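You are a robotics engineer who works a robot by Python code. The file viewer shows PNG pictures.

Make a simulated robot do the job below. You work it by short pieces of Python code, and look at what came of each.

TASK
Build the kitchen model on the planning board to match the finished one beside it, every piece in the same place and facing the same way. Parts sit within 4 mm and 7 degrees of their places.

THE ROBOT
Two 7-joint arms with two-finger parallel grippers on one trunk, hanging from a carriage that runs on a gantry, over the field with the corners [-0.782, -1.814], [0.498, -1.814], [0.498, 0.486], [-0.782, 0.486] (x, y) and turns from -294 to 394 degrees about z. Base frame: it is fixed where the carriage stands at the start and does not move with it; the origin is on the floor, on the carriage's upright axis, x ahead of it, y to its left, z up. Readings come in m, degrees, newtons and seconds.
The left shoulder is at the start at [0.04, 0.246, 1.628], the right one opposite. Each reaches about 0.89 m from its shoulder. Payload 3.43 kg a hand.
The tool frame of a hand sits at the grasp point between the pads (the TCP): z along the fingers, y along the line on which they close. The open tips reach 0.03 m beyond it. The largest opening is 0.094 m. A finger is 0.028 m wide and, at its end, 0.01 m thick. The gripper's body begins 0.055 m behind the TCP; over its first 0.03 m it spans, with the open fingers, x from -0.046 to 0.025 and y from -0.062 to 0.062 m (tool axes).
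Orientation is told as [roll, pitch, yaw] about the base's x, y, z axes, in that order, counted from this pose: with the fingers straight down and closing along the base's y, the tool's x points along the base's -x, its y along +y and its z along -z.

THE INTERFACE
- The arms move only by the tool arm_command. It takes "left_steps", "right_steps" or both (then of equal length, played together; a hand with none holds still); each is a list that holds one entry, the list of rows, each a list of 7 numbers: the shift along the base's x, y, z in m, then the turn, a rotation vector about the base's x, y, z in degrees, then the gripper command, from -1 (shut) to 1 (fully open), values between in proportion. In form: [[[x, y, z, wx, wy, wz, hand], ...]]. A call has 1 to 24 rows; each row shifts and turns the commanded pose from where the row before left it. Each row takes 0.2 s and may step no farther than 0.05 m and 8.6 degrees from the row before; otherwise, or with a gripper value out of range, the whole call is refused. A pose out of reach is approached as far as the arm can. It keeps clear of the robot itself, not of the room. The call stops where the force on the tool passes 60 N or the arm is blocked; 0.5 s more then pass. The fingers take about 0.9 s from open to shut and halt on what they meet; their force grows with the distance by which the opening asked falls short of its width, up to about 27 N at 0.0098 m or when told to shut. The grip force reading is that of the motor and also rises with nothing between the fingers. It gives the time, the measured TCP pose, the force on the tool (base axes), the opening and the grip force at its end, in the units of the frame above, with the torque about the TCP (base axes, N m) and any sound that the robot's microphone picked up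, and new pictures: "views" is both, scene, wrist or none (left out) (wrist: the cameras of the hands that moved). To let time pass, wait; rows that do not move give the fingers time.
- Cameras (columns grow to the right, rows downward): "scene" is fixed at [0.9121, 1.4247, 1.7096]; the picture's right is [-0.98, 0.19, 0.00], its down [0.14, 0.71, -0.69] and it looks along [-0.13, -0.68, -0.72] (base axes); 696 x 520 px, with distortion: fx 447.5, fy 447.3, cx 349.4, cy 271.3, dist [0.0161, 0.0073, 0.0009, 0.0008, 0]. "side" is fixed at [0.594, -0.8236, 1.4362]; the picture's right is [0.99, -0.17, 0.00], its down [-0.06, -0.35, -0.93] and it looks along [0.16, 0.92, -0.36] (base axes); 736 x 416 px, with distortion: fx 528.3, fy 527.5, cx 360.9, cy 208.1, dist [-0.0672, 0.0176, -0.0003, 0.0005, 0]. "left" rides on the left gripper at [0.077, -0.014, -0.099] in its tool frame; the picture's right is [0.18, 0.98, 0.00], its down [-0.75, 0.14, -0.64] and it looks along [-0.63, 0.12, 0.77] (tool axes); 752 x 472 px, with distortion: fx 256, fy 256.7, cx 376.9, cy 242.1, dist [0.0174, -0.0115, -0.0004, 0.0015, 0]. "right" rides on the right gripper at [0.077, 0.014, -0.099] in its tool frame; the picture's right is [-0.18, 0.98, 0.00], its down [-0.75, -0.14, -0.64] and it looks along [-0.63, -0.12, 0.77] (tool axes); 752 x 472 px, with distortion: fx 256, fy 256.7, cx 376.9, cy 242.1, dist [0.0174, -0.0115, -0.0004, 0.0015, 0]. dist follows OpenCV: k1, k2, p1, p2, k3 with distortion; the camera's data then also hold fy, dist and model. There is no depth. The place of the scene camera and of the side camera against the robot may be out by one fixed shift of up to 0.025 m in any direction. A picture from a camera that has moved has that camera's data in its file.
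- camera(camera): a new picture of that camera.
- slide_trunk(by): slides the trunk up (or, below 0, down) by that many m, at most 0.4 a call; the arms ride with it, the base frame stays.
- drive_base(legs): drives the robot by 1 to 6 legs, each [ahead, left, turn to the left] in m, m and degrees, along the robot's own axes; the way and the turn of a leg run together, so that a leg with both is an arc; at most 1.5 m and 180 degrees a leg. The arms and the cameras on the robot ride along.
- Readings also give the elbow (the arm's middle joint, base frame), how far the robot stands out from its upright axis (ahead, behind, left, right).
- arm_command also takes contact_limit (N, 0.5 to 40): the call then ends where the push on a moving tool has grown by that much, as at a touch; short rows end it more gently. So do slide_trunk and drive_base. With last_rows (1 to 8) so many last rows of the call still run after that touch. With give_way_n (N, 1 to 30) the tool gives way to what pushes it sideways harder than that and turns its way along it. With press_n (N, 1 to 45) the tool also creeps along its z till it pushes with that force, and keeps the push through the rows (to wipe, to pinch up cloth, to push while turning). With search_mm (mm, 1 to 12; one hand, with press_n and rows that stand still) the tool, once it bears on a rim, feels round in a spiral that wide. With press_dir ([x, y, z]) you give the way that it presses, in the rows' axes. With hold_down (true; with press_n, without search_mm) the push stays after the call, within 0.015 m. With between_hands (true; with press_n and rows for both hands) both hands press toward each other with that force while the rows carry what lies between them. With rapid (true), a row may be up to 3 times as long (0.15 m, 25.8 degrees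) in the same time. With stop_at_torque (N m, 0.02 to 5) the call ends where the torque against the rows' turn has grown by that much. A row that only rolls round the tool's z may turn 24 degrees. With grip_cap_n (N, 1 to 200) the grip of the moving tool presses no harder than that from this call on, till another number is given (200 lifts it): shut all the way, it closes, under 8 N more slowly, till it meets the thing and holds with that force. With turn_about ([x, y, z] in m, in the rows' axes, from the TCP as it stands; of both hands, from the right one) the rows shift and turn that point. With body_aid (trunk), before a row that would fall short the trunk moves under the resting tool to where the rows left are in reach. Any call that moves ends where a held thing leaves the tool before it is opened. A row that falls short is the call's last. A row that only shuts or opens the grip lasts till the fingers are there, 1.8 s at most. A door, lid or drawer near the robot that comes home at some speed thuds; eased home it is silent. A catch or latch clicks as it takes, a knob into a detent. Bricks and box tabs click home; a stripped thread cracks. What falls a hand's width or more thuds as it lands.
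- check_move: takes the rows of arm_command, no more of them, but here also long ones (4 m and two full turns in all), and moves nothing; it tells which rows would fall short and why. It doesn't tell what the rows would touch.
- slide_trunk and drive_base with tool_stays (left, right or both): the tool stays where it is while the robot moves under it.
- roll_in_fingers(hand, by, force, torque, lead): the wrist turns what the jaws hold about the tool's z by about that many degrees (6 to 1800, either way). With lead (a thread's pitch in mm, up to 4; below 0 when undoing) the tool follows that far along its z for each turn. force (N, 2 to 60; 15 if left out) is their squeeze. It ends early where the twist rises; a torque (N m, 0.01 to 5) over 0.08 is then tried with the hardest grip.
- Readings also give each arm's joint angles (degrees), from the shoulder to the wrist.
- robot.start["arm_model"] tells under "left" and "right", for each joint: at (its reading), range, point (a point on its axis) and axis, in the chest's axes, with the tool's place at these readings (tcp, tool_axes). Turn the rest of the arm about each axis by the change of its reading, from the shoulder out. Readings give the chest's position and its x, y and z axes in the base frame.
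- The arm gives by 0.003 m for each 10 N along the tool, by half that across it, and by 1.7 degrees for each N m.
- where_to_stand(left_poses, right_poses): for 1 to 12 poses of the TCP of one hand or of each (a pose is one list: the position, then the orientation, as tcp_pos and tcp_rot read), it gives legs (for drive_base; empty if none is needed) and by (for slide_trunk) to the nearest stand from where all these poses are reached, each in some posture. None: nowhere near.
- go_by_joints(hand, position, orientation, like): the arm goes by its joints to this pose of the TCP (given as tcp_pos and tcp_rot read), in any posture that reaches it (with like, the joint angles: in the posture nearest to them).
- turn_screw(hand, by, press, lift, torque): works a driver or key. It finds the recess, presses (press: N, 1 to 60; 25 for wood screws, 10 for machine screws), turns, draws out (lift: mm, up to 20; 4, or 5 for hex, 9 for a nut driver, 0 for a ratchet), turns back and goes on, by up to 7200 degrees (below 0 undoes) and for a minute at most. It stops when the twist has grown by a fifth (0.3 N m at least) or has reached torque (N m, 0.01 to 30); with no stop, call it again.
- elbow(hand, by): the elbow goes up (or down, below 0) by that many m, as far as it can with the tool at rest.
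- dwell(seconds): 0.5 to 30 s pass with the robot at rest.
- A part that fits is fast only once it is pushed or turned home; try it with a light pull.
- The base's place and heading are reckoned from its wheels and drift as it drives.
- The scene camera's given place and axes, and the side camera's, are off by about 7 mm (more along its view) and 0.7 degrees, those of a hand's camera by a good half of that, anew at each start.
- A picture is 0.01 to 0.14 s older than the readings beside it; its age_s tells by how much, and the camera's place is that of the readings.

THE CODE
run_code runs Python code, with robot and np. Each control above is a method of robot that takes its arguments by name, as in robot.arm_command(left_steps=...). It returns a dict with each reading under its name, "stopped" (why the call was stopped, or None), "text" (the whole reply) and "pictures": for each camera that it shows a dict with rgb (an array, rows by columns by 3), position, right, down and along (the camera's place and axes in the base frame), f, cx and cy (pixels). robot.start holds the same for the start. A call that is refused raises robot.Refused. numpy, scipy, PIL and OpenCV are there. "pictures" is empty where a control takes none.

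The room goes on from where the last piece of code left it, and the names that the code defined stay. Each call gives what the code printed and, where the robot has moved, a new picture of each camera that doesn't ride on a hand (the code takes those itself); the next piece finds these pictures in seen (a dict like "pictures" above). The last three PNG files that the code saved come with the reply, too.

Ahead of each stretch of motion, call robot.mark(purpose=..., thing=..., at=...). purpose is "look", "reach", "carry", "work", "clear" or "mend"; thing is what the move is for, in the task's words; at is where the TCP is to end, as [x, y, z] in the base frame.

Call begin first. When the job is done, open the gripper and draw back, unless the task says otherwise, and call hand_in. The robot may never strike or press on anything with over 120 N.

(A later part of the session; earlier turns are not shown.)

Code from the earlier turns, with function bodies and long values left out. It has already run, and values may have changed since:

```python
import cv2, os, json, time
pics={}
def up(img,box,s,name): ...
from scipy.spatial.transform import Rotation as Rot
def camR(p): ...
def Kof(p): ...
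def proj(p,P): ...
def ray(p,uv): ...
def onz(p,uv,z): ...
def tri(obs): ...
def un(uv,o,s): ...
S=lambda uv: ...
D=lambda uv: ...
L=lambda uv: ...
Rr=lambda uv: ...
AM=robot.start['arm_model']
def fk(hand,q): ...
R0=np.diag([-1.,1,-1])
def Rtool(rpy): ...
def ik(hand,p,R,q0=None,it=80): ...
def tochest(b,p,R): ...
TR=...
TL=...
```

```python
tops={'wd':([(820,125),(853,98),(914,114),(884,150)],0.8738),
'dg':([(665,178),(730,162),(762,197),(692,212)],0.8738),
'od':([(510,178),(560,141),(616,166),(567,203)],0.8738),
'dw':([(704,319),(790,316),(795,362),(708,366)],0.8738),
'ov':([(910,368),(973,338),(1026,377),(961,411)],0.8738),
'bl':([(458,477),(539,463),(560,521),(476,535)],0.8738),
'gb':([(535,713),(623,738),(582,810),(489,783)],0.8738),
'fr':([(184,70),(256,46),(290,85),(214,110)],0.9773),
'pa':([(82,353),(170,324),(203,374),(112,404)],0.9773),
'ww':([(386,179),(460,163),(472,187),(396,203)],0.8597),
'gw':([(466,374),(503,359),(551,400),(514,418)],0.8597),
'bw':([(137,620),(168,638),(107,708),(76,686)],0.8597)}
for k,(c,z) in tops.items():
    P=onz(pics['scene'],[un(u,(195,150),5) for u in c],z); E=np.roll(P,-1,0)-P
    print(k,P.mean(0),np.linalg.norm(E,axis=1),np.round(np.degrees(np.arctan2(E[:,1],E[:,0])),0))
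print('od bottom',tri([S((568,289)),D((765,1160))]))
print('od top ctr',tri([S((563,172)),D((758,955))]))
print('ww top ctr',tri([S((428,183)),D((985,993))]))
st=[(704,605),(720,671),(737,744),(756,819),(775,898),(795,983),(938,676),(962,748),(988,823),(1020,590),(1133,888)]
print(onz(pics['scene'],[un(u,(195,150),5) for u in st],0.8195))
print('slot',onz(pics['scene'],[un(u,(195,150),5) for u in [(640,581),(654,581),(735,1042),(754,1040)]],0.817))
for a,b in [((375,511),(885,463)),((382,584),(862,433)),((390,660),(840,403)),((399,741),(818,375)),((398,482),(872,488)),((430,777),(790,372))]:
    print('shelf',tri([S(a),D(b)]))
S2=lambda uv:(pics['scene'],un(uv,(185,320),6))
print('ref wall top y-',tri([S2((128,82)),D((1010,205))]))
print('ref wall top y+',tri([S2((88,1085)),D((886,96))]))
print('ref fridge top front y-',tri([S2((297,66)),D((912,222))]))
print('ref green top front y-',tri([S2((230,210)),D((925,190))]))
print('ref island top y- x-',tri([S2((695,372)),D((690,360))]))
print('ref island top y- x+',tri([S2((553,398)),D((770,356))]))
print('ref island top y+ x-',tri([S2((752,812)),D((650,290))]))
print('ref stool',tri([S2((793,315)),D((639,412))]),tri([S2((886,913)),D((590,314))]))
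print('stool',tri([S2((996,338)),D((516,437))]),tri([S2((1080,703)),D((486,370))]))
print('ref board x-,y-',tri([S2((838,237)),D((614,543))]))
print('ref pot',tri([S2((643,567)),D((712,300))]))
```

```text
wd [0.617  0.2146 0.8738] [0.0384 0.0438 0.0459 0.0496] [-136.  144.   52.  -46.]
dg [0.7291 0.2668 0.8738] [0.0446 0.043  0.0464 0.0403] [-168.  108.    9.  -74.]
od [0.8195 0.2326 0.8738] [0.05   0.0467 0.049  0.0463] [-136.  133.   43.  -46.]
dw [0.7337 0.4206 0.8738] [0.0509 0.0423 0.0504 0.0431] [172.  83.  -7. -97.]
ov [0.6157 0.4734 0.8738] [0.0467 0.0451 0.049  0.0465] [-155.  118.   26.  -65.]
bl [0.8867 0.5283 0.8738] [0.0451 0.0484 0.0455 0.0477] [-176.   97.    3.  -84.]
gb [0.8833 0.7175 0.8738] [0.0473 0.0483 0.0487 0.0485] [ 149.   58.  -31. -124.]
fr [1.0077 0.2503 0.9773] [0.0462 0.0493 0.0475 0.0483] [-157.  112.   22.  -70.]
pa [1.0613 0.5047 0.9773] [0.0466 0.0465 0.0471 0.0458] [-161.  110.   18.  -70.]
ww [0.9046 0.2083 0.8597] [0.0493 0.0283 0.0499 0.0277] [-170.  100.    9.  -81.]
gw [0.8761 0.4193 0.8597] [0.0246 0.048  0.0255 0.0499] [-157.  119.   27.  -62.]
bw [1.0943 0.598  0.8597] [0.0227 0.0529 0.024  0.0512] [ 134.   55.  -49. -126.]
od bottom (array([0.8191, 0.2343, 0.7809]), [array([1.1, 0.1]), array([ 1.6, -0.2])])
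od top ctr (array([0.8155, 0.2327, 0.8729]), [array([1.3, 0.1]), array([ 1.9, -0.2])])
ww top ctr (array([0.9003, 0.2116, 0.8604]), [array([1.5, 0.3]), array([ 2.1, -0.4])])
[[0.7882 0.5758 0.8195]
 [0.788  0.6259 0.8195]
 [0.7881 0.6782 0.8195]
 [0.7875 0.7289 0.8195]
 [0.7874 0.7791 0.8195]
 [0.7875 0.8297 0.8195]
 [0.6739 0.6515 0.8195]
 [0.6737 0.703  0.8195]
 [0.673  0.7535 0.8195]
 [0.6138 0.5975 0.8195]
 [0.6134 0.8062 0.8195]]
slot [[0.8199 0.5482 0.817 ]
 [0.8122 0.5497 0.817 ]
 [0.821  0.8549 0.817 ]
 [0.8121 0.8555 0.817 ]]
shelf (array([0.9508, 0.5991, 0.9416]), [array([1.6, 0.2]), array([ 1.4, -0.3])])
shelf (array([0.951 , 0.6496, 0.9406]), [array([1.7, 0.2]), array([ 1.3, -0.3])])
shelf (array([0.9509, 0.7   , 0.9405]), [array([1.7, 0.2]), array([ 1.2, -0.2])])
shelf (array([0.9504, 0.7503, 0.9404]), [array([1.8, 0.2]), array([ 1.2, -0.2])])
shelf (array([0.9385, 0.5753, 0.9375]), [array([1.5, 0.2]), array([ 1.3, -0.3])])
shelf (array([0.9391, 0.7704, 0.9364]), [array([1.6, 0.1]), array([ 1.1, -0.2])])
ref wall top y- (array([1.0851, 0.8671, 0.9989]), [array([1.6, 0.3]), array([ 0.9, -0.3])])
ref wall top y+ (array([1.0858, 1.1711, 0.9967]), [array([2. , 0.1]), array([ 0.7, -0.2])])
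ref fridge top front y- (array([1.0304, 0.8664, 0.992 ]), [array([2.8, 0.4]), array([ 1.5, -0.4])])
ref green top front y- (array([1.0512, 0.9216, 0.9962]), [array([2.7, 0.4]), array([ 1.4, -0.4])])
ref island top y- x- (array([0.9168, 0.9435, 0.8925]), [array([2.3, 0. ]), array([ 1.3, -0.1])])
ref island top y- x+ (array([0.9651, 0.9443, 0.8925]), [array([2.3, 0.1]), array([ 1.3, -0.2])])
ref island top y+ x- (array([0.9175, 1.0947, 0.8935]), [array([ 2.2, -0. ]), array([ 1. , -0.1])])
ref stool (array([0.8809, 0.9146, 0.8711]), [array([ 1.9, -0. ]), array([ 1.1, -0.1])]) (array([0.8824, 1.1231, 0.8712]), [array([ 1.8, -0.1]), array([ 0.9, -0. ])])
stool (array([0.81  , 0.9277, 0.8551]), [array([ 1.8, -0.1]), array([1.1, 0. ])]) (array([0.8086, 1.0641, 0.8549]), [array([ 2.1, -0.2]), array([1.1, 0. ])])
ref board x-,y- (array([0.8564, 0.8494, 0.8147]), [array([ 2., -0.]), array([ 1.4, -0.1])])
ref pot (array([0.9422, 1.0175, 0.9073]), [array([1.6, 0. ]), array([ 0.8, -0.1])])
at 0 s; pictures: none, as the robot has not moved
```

```python
def ikm(hand,p,R,n=6):
    best=None; rng=np.random.default_rng(0); rg=np.array(AM[hand]['range'])
    sg=1 if hand=='left' else -1
    seeds=[AM[hand]['at'],[40,20,0,70,0,-80,0],[40,50,-30*sg,70,0,-80,0],[50,-10,40*sg,50,0,-80,0],[30,60,-40*sg,100,30,-80,0],[30,60,40*sg,100,-30,-80,0]][:n]
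    for s in seeds:
        s=np.array(s,float)
        # set last joint near the wanted yaw
        P,Rm,_,axs=fk(hand,s); a=Rot.from_matrix(R@Rm.T).as_rotvec()@axs[6]; s[6]=np.clip(s[6]+np.degrees(a),-165,165)
        q,e,pts=ik(hand,p,R,s,it=50)
        if e<1e-3:
            m=np.minimum(q-rg[:,0],rg[:,1]-q).min()
            if best is None or m>best[0]: best=(m,q,pts)
            if m>8: break
    return best
TRlow={'od':((0.817,0.233,0.87),44),'odP':((0.788,0.779,0.885),90),'odPu':((0.788,0.779,0.95),90),'dw':((0.731,0.42,0.87),173),'ov':((0.613,0.473,0.87),115),'ovu':((0.613,0.473,0.98),115),'wd':((0.615,0.215,0.87),-43),'wdu':((0.615,0.215,0.98),-43),'isl':((0.673,0.753,0.885),90),'bw':((1.094,0.598,0.88),142),'ww':((0.9,0.21,0.88),-80)}
TRhi={'wwP':((0.79,0.779,1.02),0),'wwPu':((0.77,0.779,1.08),0),'fr':((0.99,0.245,0.98),22),'fru':((0.99,0.245,1.08),22),'pa':((1.06,0.49,0.98),110),'paP':((0.77,0.83,0.99),0),'gwPu':((0.77,0.626,1.08),0)}
TLa={'wt2':((0.6,1.12,0.83),-90),'wt1':((0.72,1.0,0.83),-90),'st':((0.81,1.064,0.87),0),'wtP':((0.788,0.7,0.92),-90),'stP':((0.613,0.597,0.89),0),'gb':((0.88,0.718,0.875),-32),'wall':((0.966,0.675,1.01),-90),'wallu':((0.9,0.69,1.07),-90),'pa':((1.06,0.49,0.98),110),'paP':((0.77,0.83,0.99),0)}
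t0=time.time()
for b in [(0.42,0.486,20,-0.22),(0.45,0.486,20,-0.22),(0.45,0.486,25,-0.22),(0.45,0.486,30,-0.22),(0.42,0.486,30,-0.25),(0.48,0.486,20,-0.2),(0.48,0.486,28,-0.18),(0.45,0.486,28,-0.12)]:
    print(b)
    for h,TT in (('right',TRlow),('right',TRhi),('left',TLa)):
        s=''
        for k,(p,yaw) in TT.items():
            pc,Rc=tochest(b,p,Rtool([0,0,yaw])); r=ikm(h,pc,Rc)
            s+=f'{k}:'+(('%d/%d '%(r[0],r[1][3])) if r else 'XX ')
        print('   ',h,s)
print(time.time()-t0)
```

```text
(0.42, 0.486, 20, -0.22)
    right od:14/111 odP:2/48 odPu:XX dw:24/115 ov:25/118 ovu:8/135 wd:12/126 wdu:XX isl:7/71 bw:XX ww:19/100 
    right wwP:XX wwPu:XX fr:6/97 fru:XX pa:14/69 paP:XX gwPu:XX 
    left wt2:19/74 wt1:24/76 st:30/54 wtP:14/96 stP:19/114 gb:14/67 wall:7/62 wallu:XX pa:XX paP:3/106 
(0.45, 0.486, 20, -0.22)
    right od:11/115 odP:2/53 odPu:2/67 dw:25/118 ov:24/119 ovu:7/136 wd:4/128 wdu:XX isl:7/73 bw:XX ww:17/105 
    right wwP:2/75 wwPu:XX fr:5/103 fru:XX pa:11/76 paP:XX gwPu:XX 
    left wt2:17/77 wt1:23/81 st:28/62 wtP:13/101 stP:21/118 gb:16/75 wall:10/71 wallu:XX pa:XX paP:2/112 
(0.45, 0.486, 25, -0.22)
    right od:13/115 odP:6/59 odPu:5/72 dw:23/120 ov:23/120 ovu:6/137 wd:3/128 wdu:XX isl:10/76 bw:18/35 ww:14/107 
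    right wwP:6/80 wwPu:XX fr:4/106 fru:XX pa:10/82 paP:XX gwPu:XX 
    left wt2:17/74 wt1:24/77 st:28/55 wtP:13/97 stP:20/116 gb:13/70 wall:6/64 wallu:XX pa:XX paP:2/108 
(0.45, 0.486, 30, -0.22)
    right od:8/117 odP:8/67 odPu:9/77 dw:21/122 ov:21/122 ovu:5/138 wd:2/128 wdu:XX isl:13/80 bw:21/47 ww:12/109 
    right wwP:4/85 wwPu:XX fr:4/109 fru:XX pa:8/87 paP:2/70 gwPu:XX 
    left wt2:17/70 wt1:23/72 st:25/47 wtP:14/93 stP:19/114 gb:9/64 wall:XX wallu:XX pa:XX paP:3/103 
(0.42, 0.486, 30, -0.25)
    right od:17/118 odP:8/69 odPu:9/78 dw:18/125 ov:16/127 ovu:XX wd:2/131 wdu:XX isl:13/84 bw:22/42 ww:15/109 
    right wwP:XX wwPu:XX fr:XX fru:XX pa:6/84 paP:2/70 gwPu:XX 
    left wt2:20/72 wt1:23/72 st:25/44 wtP:10/91 stP:14/115 gb:8/61 wall:XX wallu:XX pa:XX paP:XX 
(0.48, 0.486, 20, -0.2)
    right od:8/115 odP:3/52 odPu:2/67 dw:27/116 ov:27/116 ovu:9/134 wd:4/125 wdu:XX isl:8/71 bw:13/29 ww:15/106 
    right wwP:2/76 wwPu:XX fr:7/106 fru:XX pa:12/81 paP:XX gwPu:XX 
    left wt2:14/76 wt1:22/82 st:29/64 wtP:16/104 stP:25/117 gb:18/79 wall:10/77 wallu:XX pa:XX paP:5/114 
(0.48, 0.486, 28, -0.18)
    right od:12/108 odP:9/57 odPu:8/72 dw:27/116 ov:29/114 ovu:10/133 wd:2/121 wdu:XX isl:10/72 bw:19/43 ww:10/105 
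    right wwP:8/81 wwPu:XX fr:10/109 fru:XX pa:13/87 paP:XX gwPu:XX 
    left wt2:15/66 wt1:22/71 st:26/49 wtP:19/95 stP:27/111 gb:12/66 wall:6/66 wallu:2/90 pa:XX paP:8/106 
(0.45, 0.486, 28, -0.12)
    right od:11/98 odP:6/34 odPu:8/55 dw:30/102 ov:41/102 ovu:20/123 wd:15/109 wdu:2/129 isl:10/58 bw:XX ww:17/90 
    right wwP:7/71 wwPu:8/80 fr:20/95 fru:4/108 pa:24/71 paP:XX gwPu:4/111 
    left wt2:18/44 wt1:23/48 st:XX wtP:17/78 stP:32/96 gb:8/41 wall:5/39 wallu:11/76 pa:XX paP:18/92 
5.796454429626465
at 0 s; pictures: none, as the robot has not moved
```

```python
th=np.radians(27); d=np.array([0.46,0.48])
v=np.array([[np.cos(th/2),np.sin(th/2)],[-np.sin(th/2),np.cos(th/2)]])@d*(th/2)/np.sin(th/2)
robot.mark(purpose='reach',thing='kitchen model parts',at=[0.89,0.65,1.137])
r=robot.drive_base(legs=[[float(v[0]),float(v[1]),27.0]])
print(r['text'])
LOG=[]
def snap(c,name=None):
    r=robot.camera(camera=c); p=r['pictures'][c]; p['name']=name or f'{c}{len(LOG)}'; p['cam']=c
    p['rd']={k:v for k,v in r.items() if k not in('pictures',)}
    LOG.append(p); return p
L1=snap('left'); R1=snap('right')
print(L1['rd'])
def rot180(img): return img[::-1,::-1]
up(L1['rgb'],(0,0,752,472),2,'a.png'); up(R1['rgb'],(0,0,752,472),2,'b.png')
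```

```text
t: 6.7
left_tcp_pos: [0.6341, 0.749, 1.153]
left_tcp_rot: [-0.1, 0.0, 13.7]
left_ft_force: [-0.4, 0.0, 0.5]
left_ft_torque: [0.0, -0.02, 0.01]
left_grip_width: 0.0943
left_grip_force: 0.0
left_joint angles: [15.2, 6.9, 19.2, 83.0, 8.1, -99.7, -28.2]
left_elbow: [0.3411, 0.5405, 1.3136]
right_tcp_pos: [0.7176, 0.2798, 1.1361]
right_tcp_rot: [0.1, 0.0, 13.6]
right_ft_force: [0.5, -0.2, 0.0]
right_ft_torque: [0.01, 0.0, 0.03]
right_grip_width: 0.094
right_grip_force: 0.0
right_joint angles: [12.0, -5.1, -27.2, 85.3, 7.1, -98.3, 20.7]
right_elbow: [0.441, 0.0494, 1.306]
trunk travel left (down, up): [-0.781, 0.0]
robot x, y, heading: [0.259, 0.2154, 13.5]
stands out: [0.543, 0.094, 0.494, 0.308]
chest position: [0.2593, 0.214, 1.6281]
chest axes: [[0.9717, 0.2364, 0.0], [-0.2364, 0.9717, 0.0], [0.0, 0.0, 1.0]]
stops so far: 1
stopped in leg 1: the robot was blocked (the scanner: something stands in the base's way); the commanded pose is now the measured one
{'stopped': None, 'text': 'taken', 'taken': ''}
at 7 s; pictures: scene, side, a.png, b.png
```

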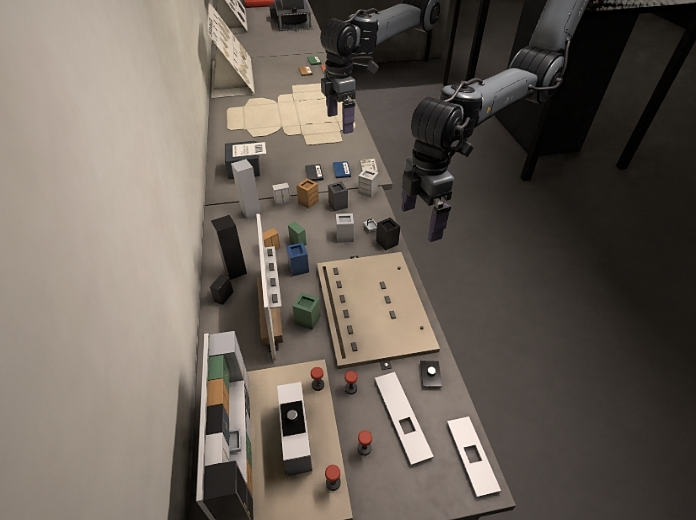

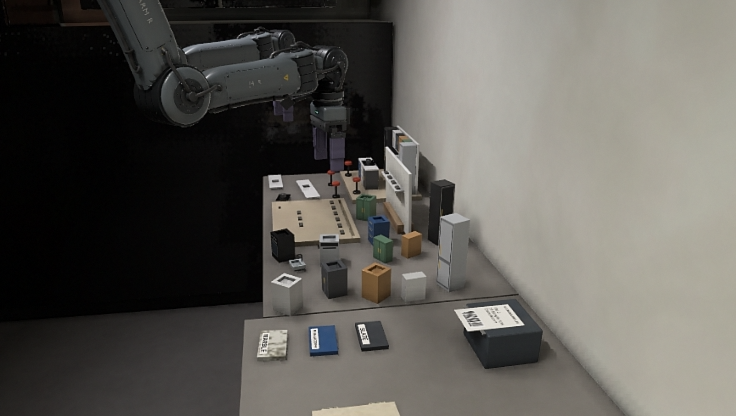

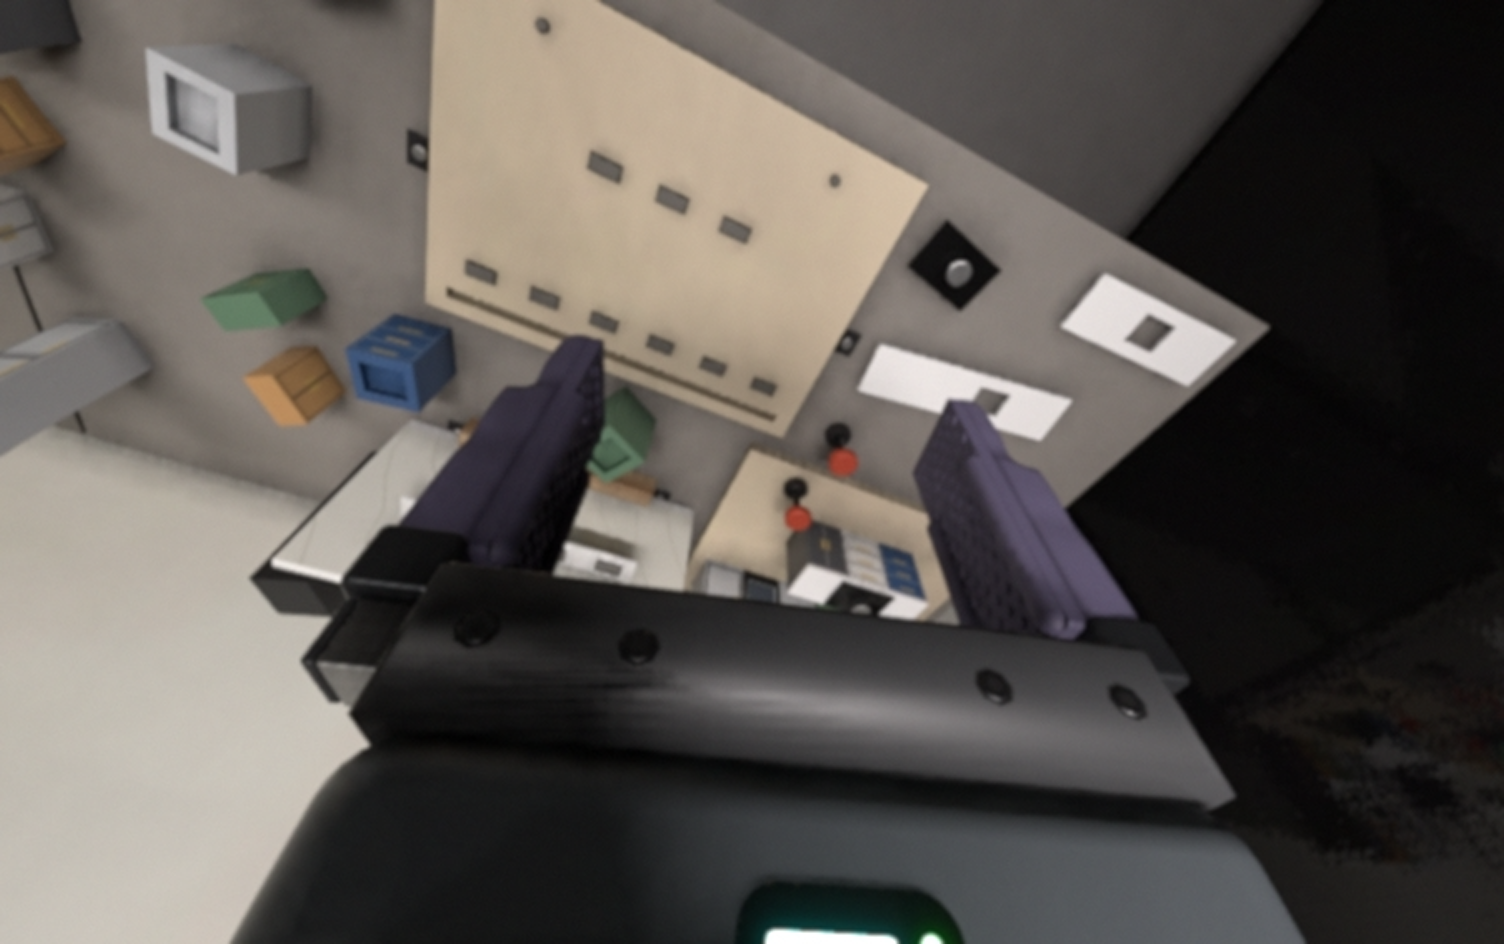

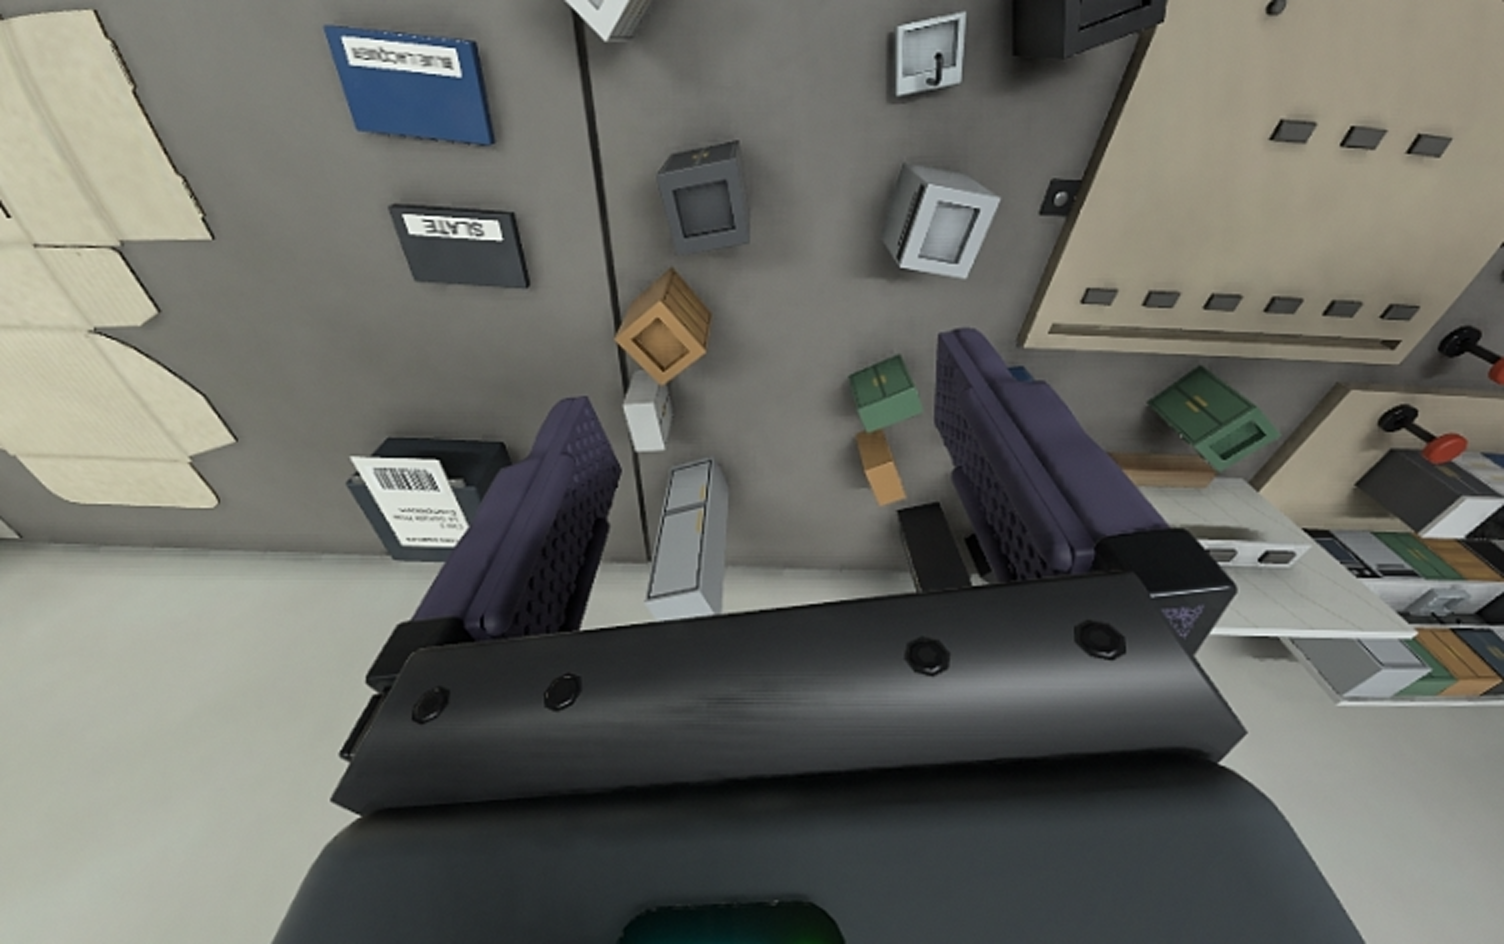

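```python
def wts(**k):
    try:
        r=robot.where_to_stand(**k); print({a:b for a,b in r.items() if a!='pictures'})
    except Exception as e: print('ERR',e)
wts(right_poses=[[1.094,0.598,0.88,0,0,142]])
wts(right_poses=[[0.788,0.779,0.885,0,0,90]])
wts(left_poses=[[1.094,0.598,0.88,0,0,-38]])
wts(left_poses=[[0.6,1.12,0.83,0,0,-90],[0.81,1.064,0.87,0,0,0],[0.966,0.675,1.01,0,0,-90]])
wts(right_poses=[[1.06,0.49,0.98,0,0,110],[0.77,0.83,0.99,0,0,0]])
wts(left_poses=[[1.094,1.0,0.88,0,0,0]])
up(rot180(L1['rgb']),(752-500,472-330,752-330,472-210),8,'a.png')
up(rot180(R1['rgb']),(0,472-370,150,472-170),6,'b.png')
```

```text
{'stopped': None, 'text': 'legs: [[0.2454, 0.0113, 0.0], [0.0, 0.0, 60.0]]\nby: -0.3', 'legs': [[0.2454, 0.0113, 0.0], [0.0, 0.0, 60.0]], 'by': -0.3}
{'stopped': None, 'text': 'legs: [[0.2454, 0.0113, 0.0], [0.0, 0.0, 60.0]]\nby: -0.4', 'legs': [[0.2454, 0.0113, 0.0], [0.0, 0.0, 60.0]], 'by': -0.4}
{'stopped': None, 'text': 'legs: [[0.2454, 0.0113, 0.0], [0.0, 0.0, -15.0]]\nby: -0.5', 'legs': [[0.2454, 0.0113, 0.0], [0.0, 0.0, -15.0]], 'by': -0.5}
{'stopped': None, 'text': 'legs: [[0.2501, 0.0304, 0.0], [0.0, 0.0, -15.0]]\nby: -0.5', 'legs': [[0.2501, 0.0304, 0.0], [0.0, 0.0, -15.0]], 'by': -0.5}
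{'stopped': None, 'text': 'legs: [[0.15, 0.0, 0.0], [0.0, 0.0, 90.0]]\nby: -0.2', 'legs': [[0.15, 0.0, 0.0], [0.0, 0.0, 90.0]], 'by': -0.2}
{'stopped': None, 'text': 'legs: None\nby: None', 'legs': None, 'by': None}
at 7 s; pictures: scene, side, a.png, b.png
```

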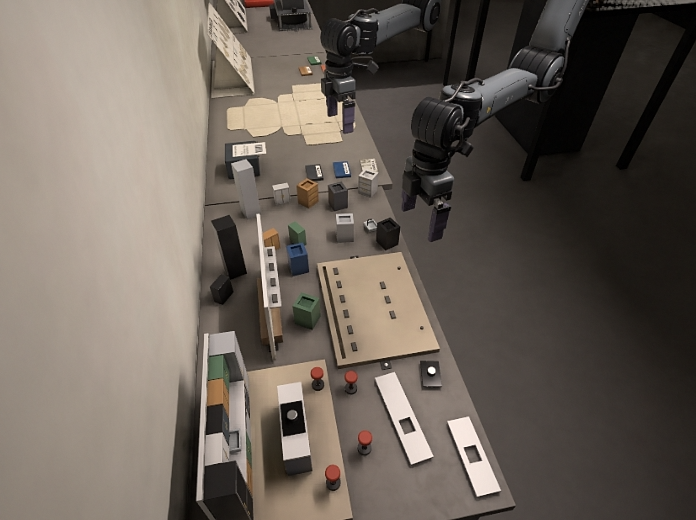

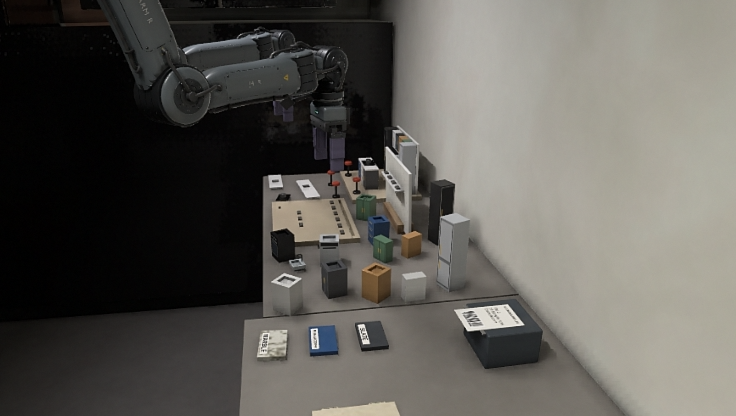

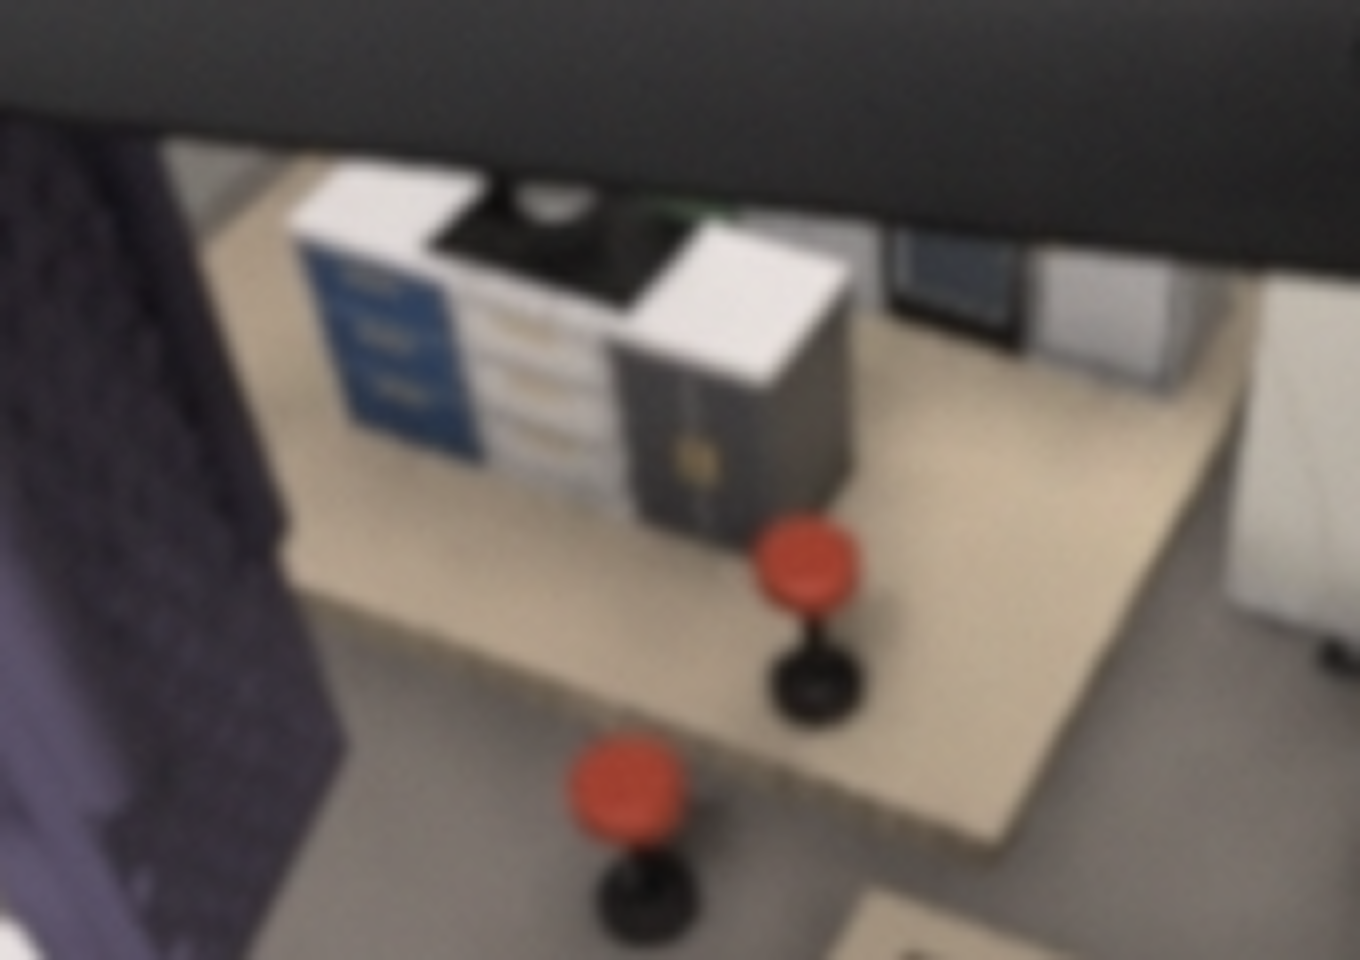

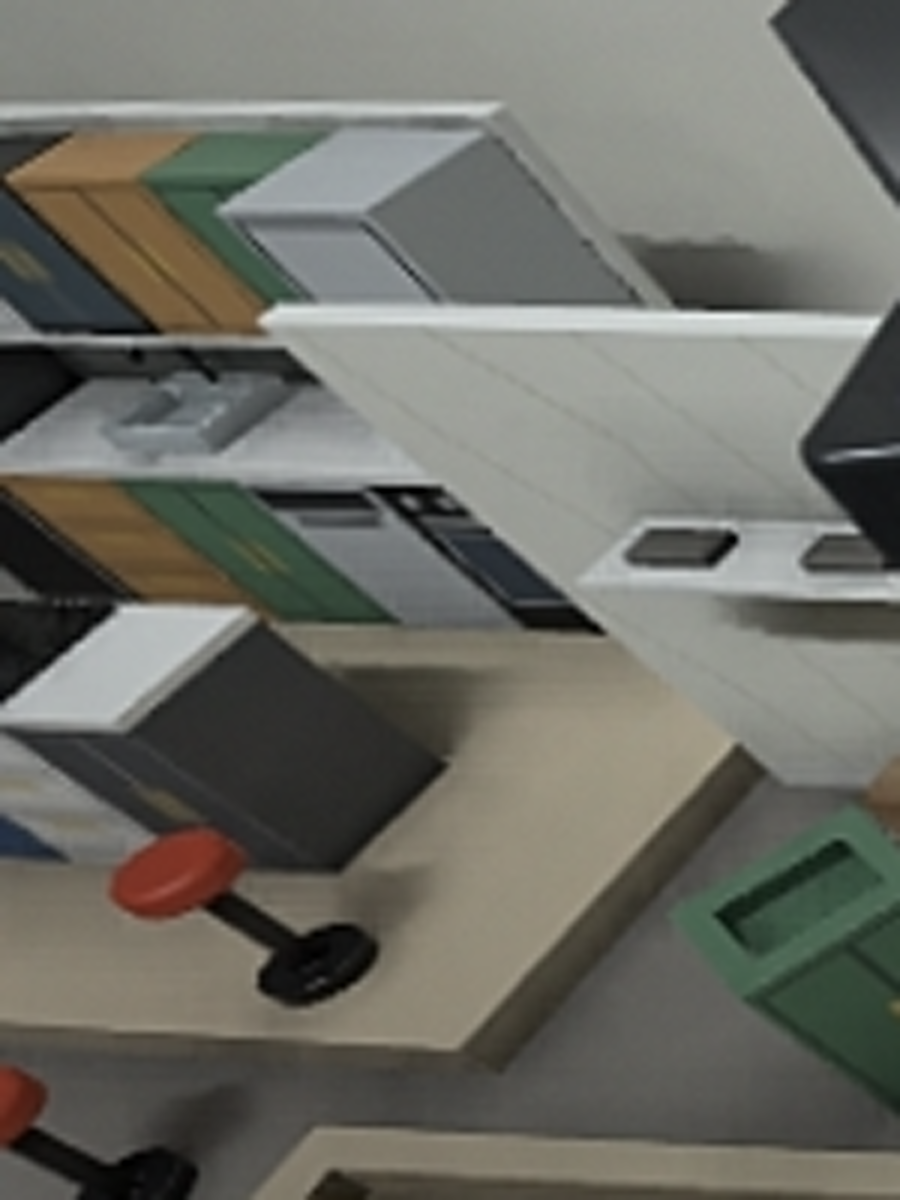

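```python
h=np.radians(13.5); Rb=np.array([[np.cos(h),np.sin(h)],[-np.sin(h),np.cos(h)]])
a=Rb@np.array([0,0.265]); b=Rb@np.array([0.2,0])
robot.mark(purpose='reach',thing='kitchen model parts',at=[0.89,0.65,1.137])
r=robot.drive_base(legs=[[float(a[0]),float(a[1]),0],[float(b[0]),float(b[1]),0],[0,0,13.5]])
print(r['text'])
L2=snap('left'); R2=snap('right')
up(rot180(L2['rgb']),(0,0,752,472),2,'a.png'); up(rot180(R2['rgb']),(0,0,752,472),2,'b.png')
```

```text
t: 8.3
left_tcp_pos: [0.6341, 0.749, 1.153]
left_tcp_rot: [-0.1, 0.0, 13.7]
left_ft_force: [-0.1, 0.5, -0.3]
left_ft_torque: [-0.02, 0.0, 0.01]
left_grip_width: 0.0943
left_grip_force: 0.1
left_joint angles: [15.2, 6.9, 19.2, 83.0, 8.1, -99.7, -28.2]
left_elbow: [0.3411, 0.5405, 1.3136]
right_tcp_pos: [0.7176, 0.2798, 1.1361]
right_tcp_rot: [0.1, 0.0, 13.6]
right_ft_force: [0.9, -0.1, -0.2]
right_ft_torque: [0.01, 0.0, 0.02]
right_grip_width: 0.094
right_grip_force: 0.1
right_joint angles: [12.0, -5.1, -27.2, 85.3, 7.1, -98.3, 20.7]
right_elbow: [0.441, 0.0494, 1.306]
trunk travel left (down, up): [-0.781, 0.0]
robot x, y, heading: [0.259, 0.2154, 13.5]
stands out: [0.543, 0.094, 0.494, 0.308]
chest position: [0.2593, 0.214, 1.6281]
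chest axes: [[0.9717, 0.2364, 0.0], [-0.2364, 0.9717, 0.0], [0.0, 0.0, 1.0]]
stops so far: 2
stopped in leg 1: the robot was blocked (the scanner: something stands in the base's way); the commanded pose is now the measured one
at 8 s; pictures: scene, side, a.png, b.png
```

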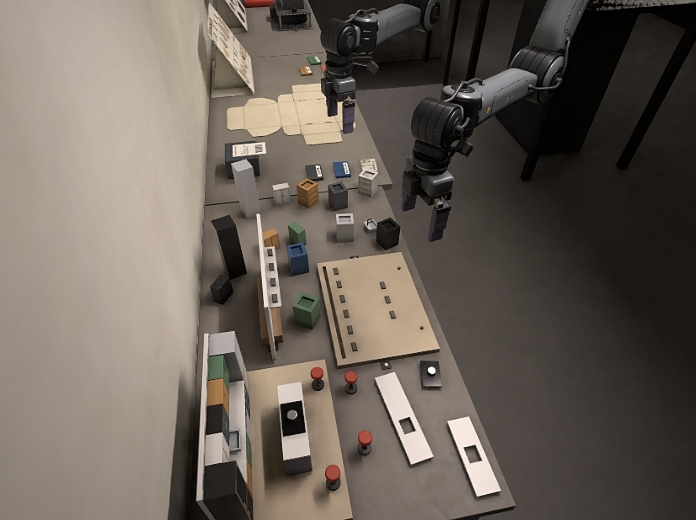

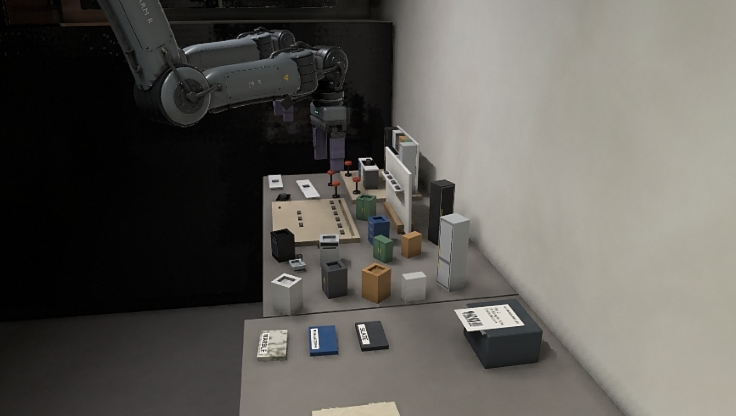

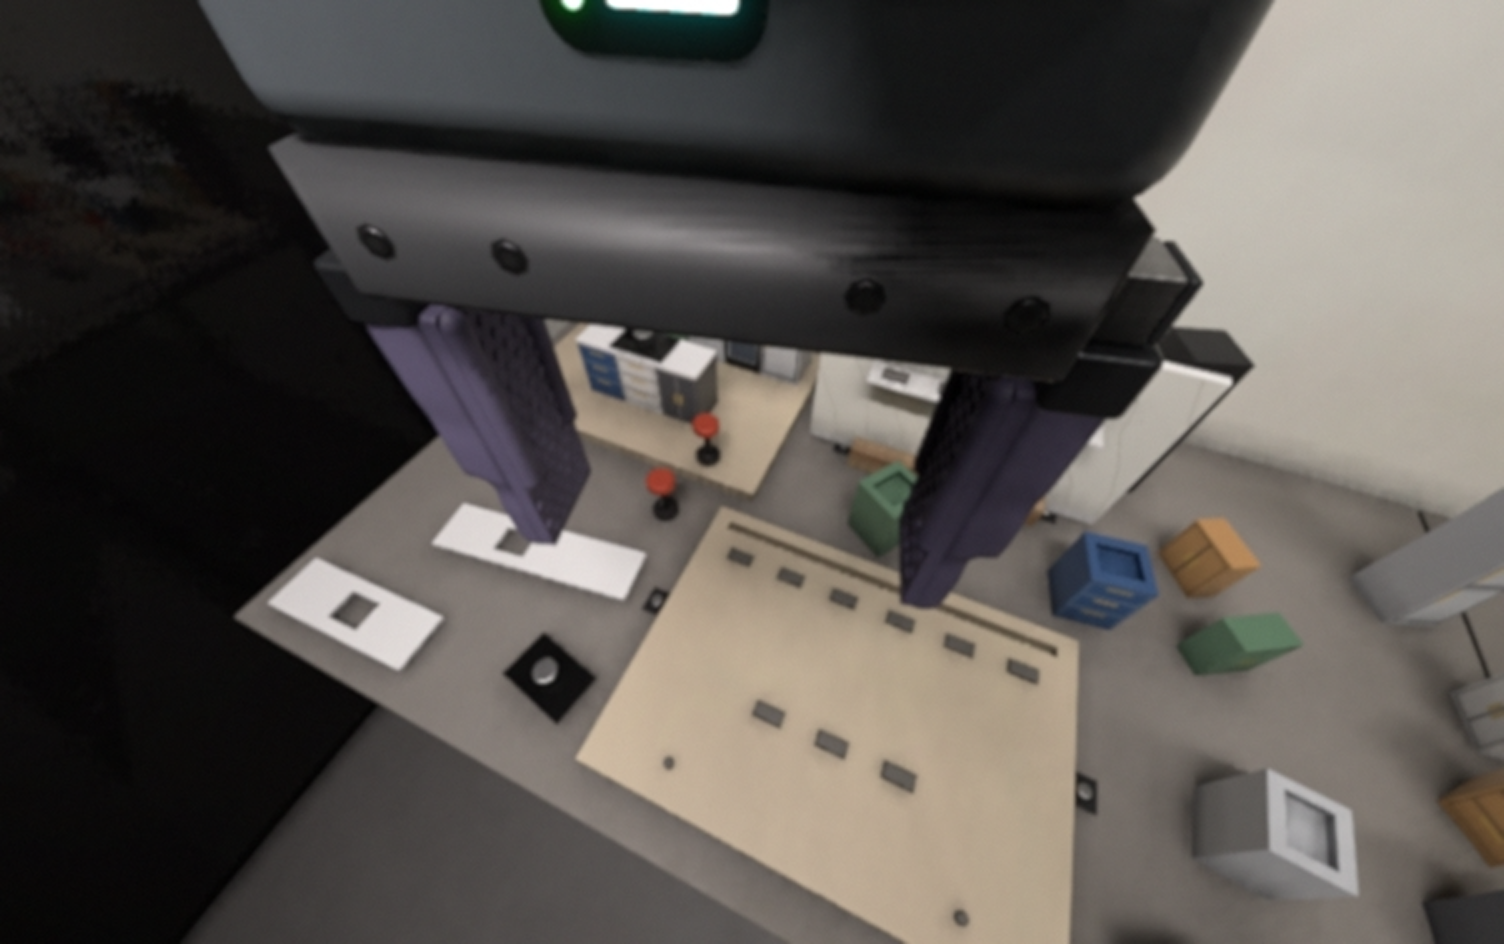

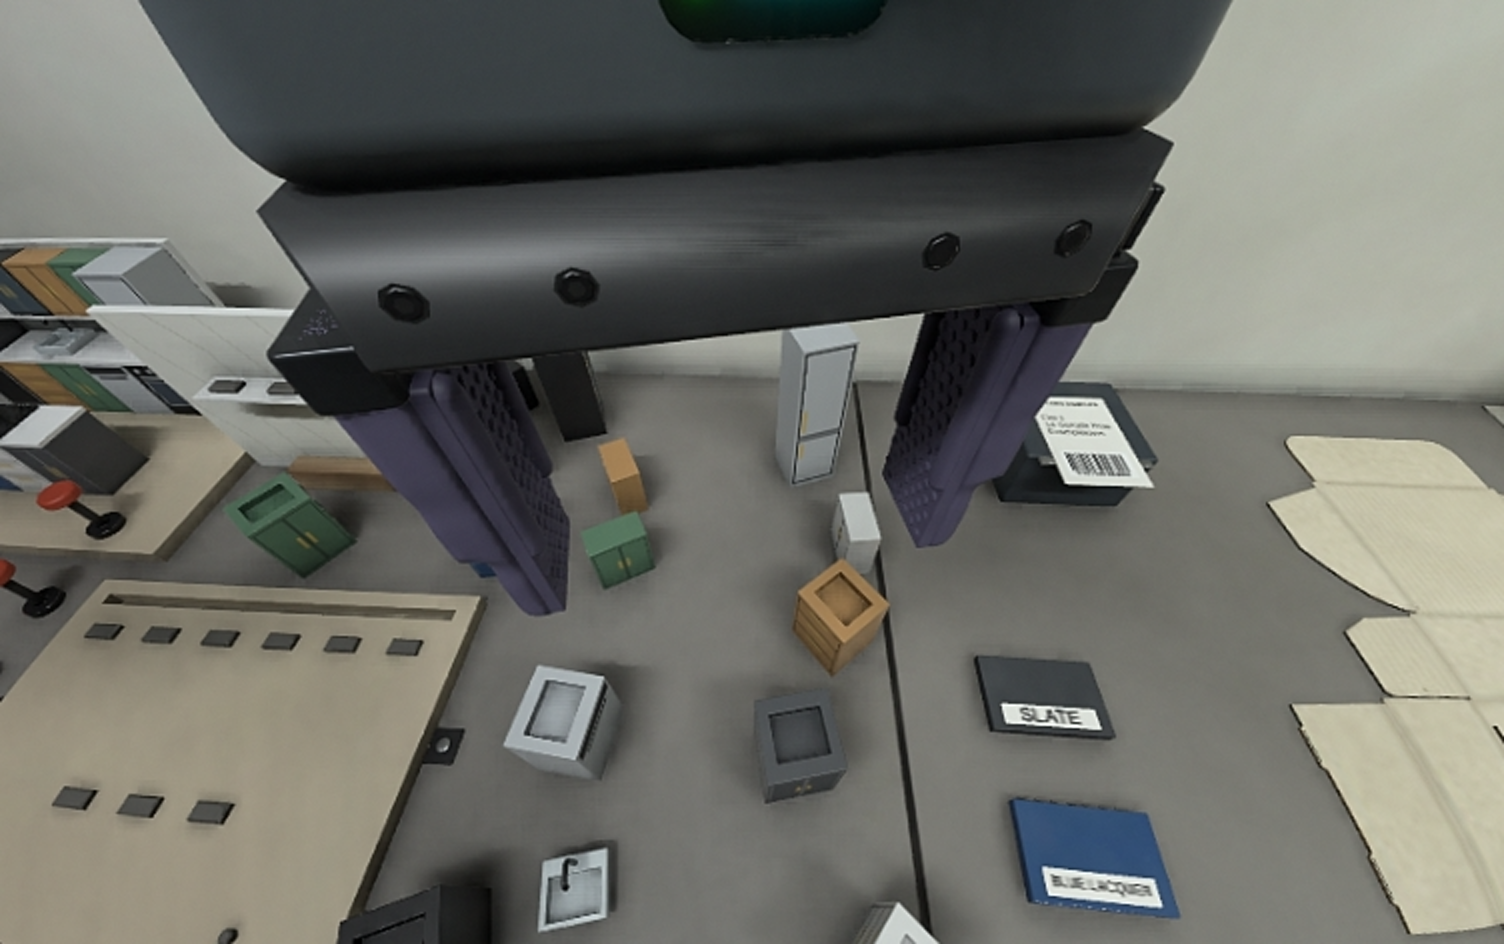

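```python
BASE=np.array([0.259,0.2154,13.5])
def stand(**k):
    r=robot.where_to_stand(**k)
    if r['legs'] is None: return None
    x,y,h=BASE
    for a,l,t in r['legs']:
        c,s=np.cos(np.radians(h)),np.sin(np.radians(h)); x+=c*a-s*l; y+=s*a+c*l; h+=t
    return np.round([x,y,h,r['by']],3)
t0=time.time()
for p in [(0.26,1.1,1.0),(0.26,1.2,1.0),(0.26,1.3,1.0),(0.26,1.38,1.0),(0,1.3,1.0),(-0.4,1.3,1.0),(0.5,1.2,1.0),(0.5,1.3,1.0),(0.7,1.2,0.9),(0.6,1.12,0.83),(0.81,1.064,0.87),(0.9,1.1,0.9),(1.0,1.0,0.9),(1.1,0.85,0.9),(1.1,0.7,0.9),(1.1,-0.7,0.9),(1.1,-1.2,0.9)]:
    print(p,stand(left_poses=[list(p)+[0,0,45 if p[1]>0 else -45]]))
print(time.time()-t0)
im=pics['side']['rgb'].astype(float); g=(255*(im/255)**0.45).astype(np.uint8); up(g,(0,0,736,416),2,'a.png')
im=seen['scene']['rgb'].astype(float); g=(255*(im/255)**0.5).astype(np.uint8); up(g,(0,0,696,520),2,'b.png')
im=rot180(L1['rgb']).astype(float); g=(255*(im/255)**0.45).astype(np.uint8); up(g,(0,0,752,472),2,'c.png')
```

```text
(0.26, 1.1, 1.0) [ 0.061  0.399 13.5   -0.2  ]
(0.26, 1.2, 1.0) [ 0.065  0.489 13.5   -0.2  ]
(0.26, 1.3, 1.0) [ 0.083  0.489 -1.5   -0.4  ]
(0.26, 1.38, 1.0) [ 0.083  0.489 -1.5   -0.4  ]
(0, 1.3, 1.0) [ 0.065  0.489 13.5   -0.4  ]
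(-0.4, 1.3, 1.0) [-0.319  0.49  13.5   -0.4  ]
(0.5, 1.2, 1.0) [ 0.083  0.489 -1.5   -0.4  ]
(0.5, 1.3, 1.0) None
(0.7, 1.2, 0.9) None
(0.6, 1.12, 0.83) [ 0.495  0.303 -1.5   -0.5  ]
(0.81, 1.064, 0.87) [ 0.495  0.303 -1.5   -0.5  ]
(0.9, 1.1, 0.9) [ 0.495  0.303 -1.5   -0.5  ]
(1.0, 1.0, 0.9) [  0.495   0.284 -16.5    -0.5  ]
(1.1, 0.85, 0.9) [  0.495   0.284 -16.5    -0.5  ]
(1.1, 0.7, 0.9) [  0.495   0.262 -16.5    -0.4  ]
(1.1, -0.7, 0.9) [  0.493  -0.467 -46.5    -0.4  ]
(1.1, -1.2, 0.9) [  0.491  -0.951 -46.5    -0.5  ]
3.259702444076538
at 8 s; pictures: scene, side, a.png, b.png, c.png
```

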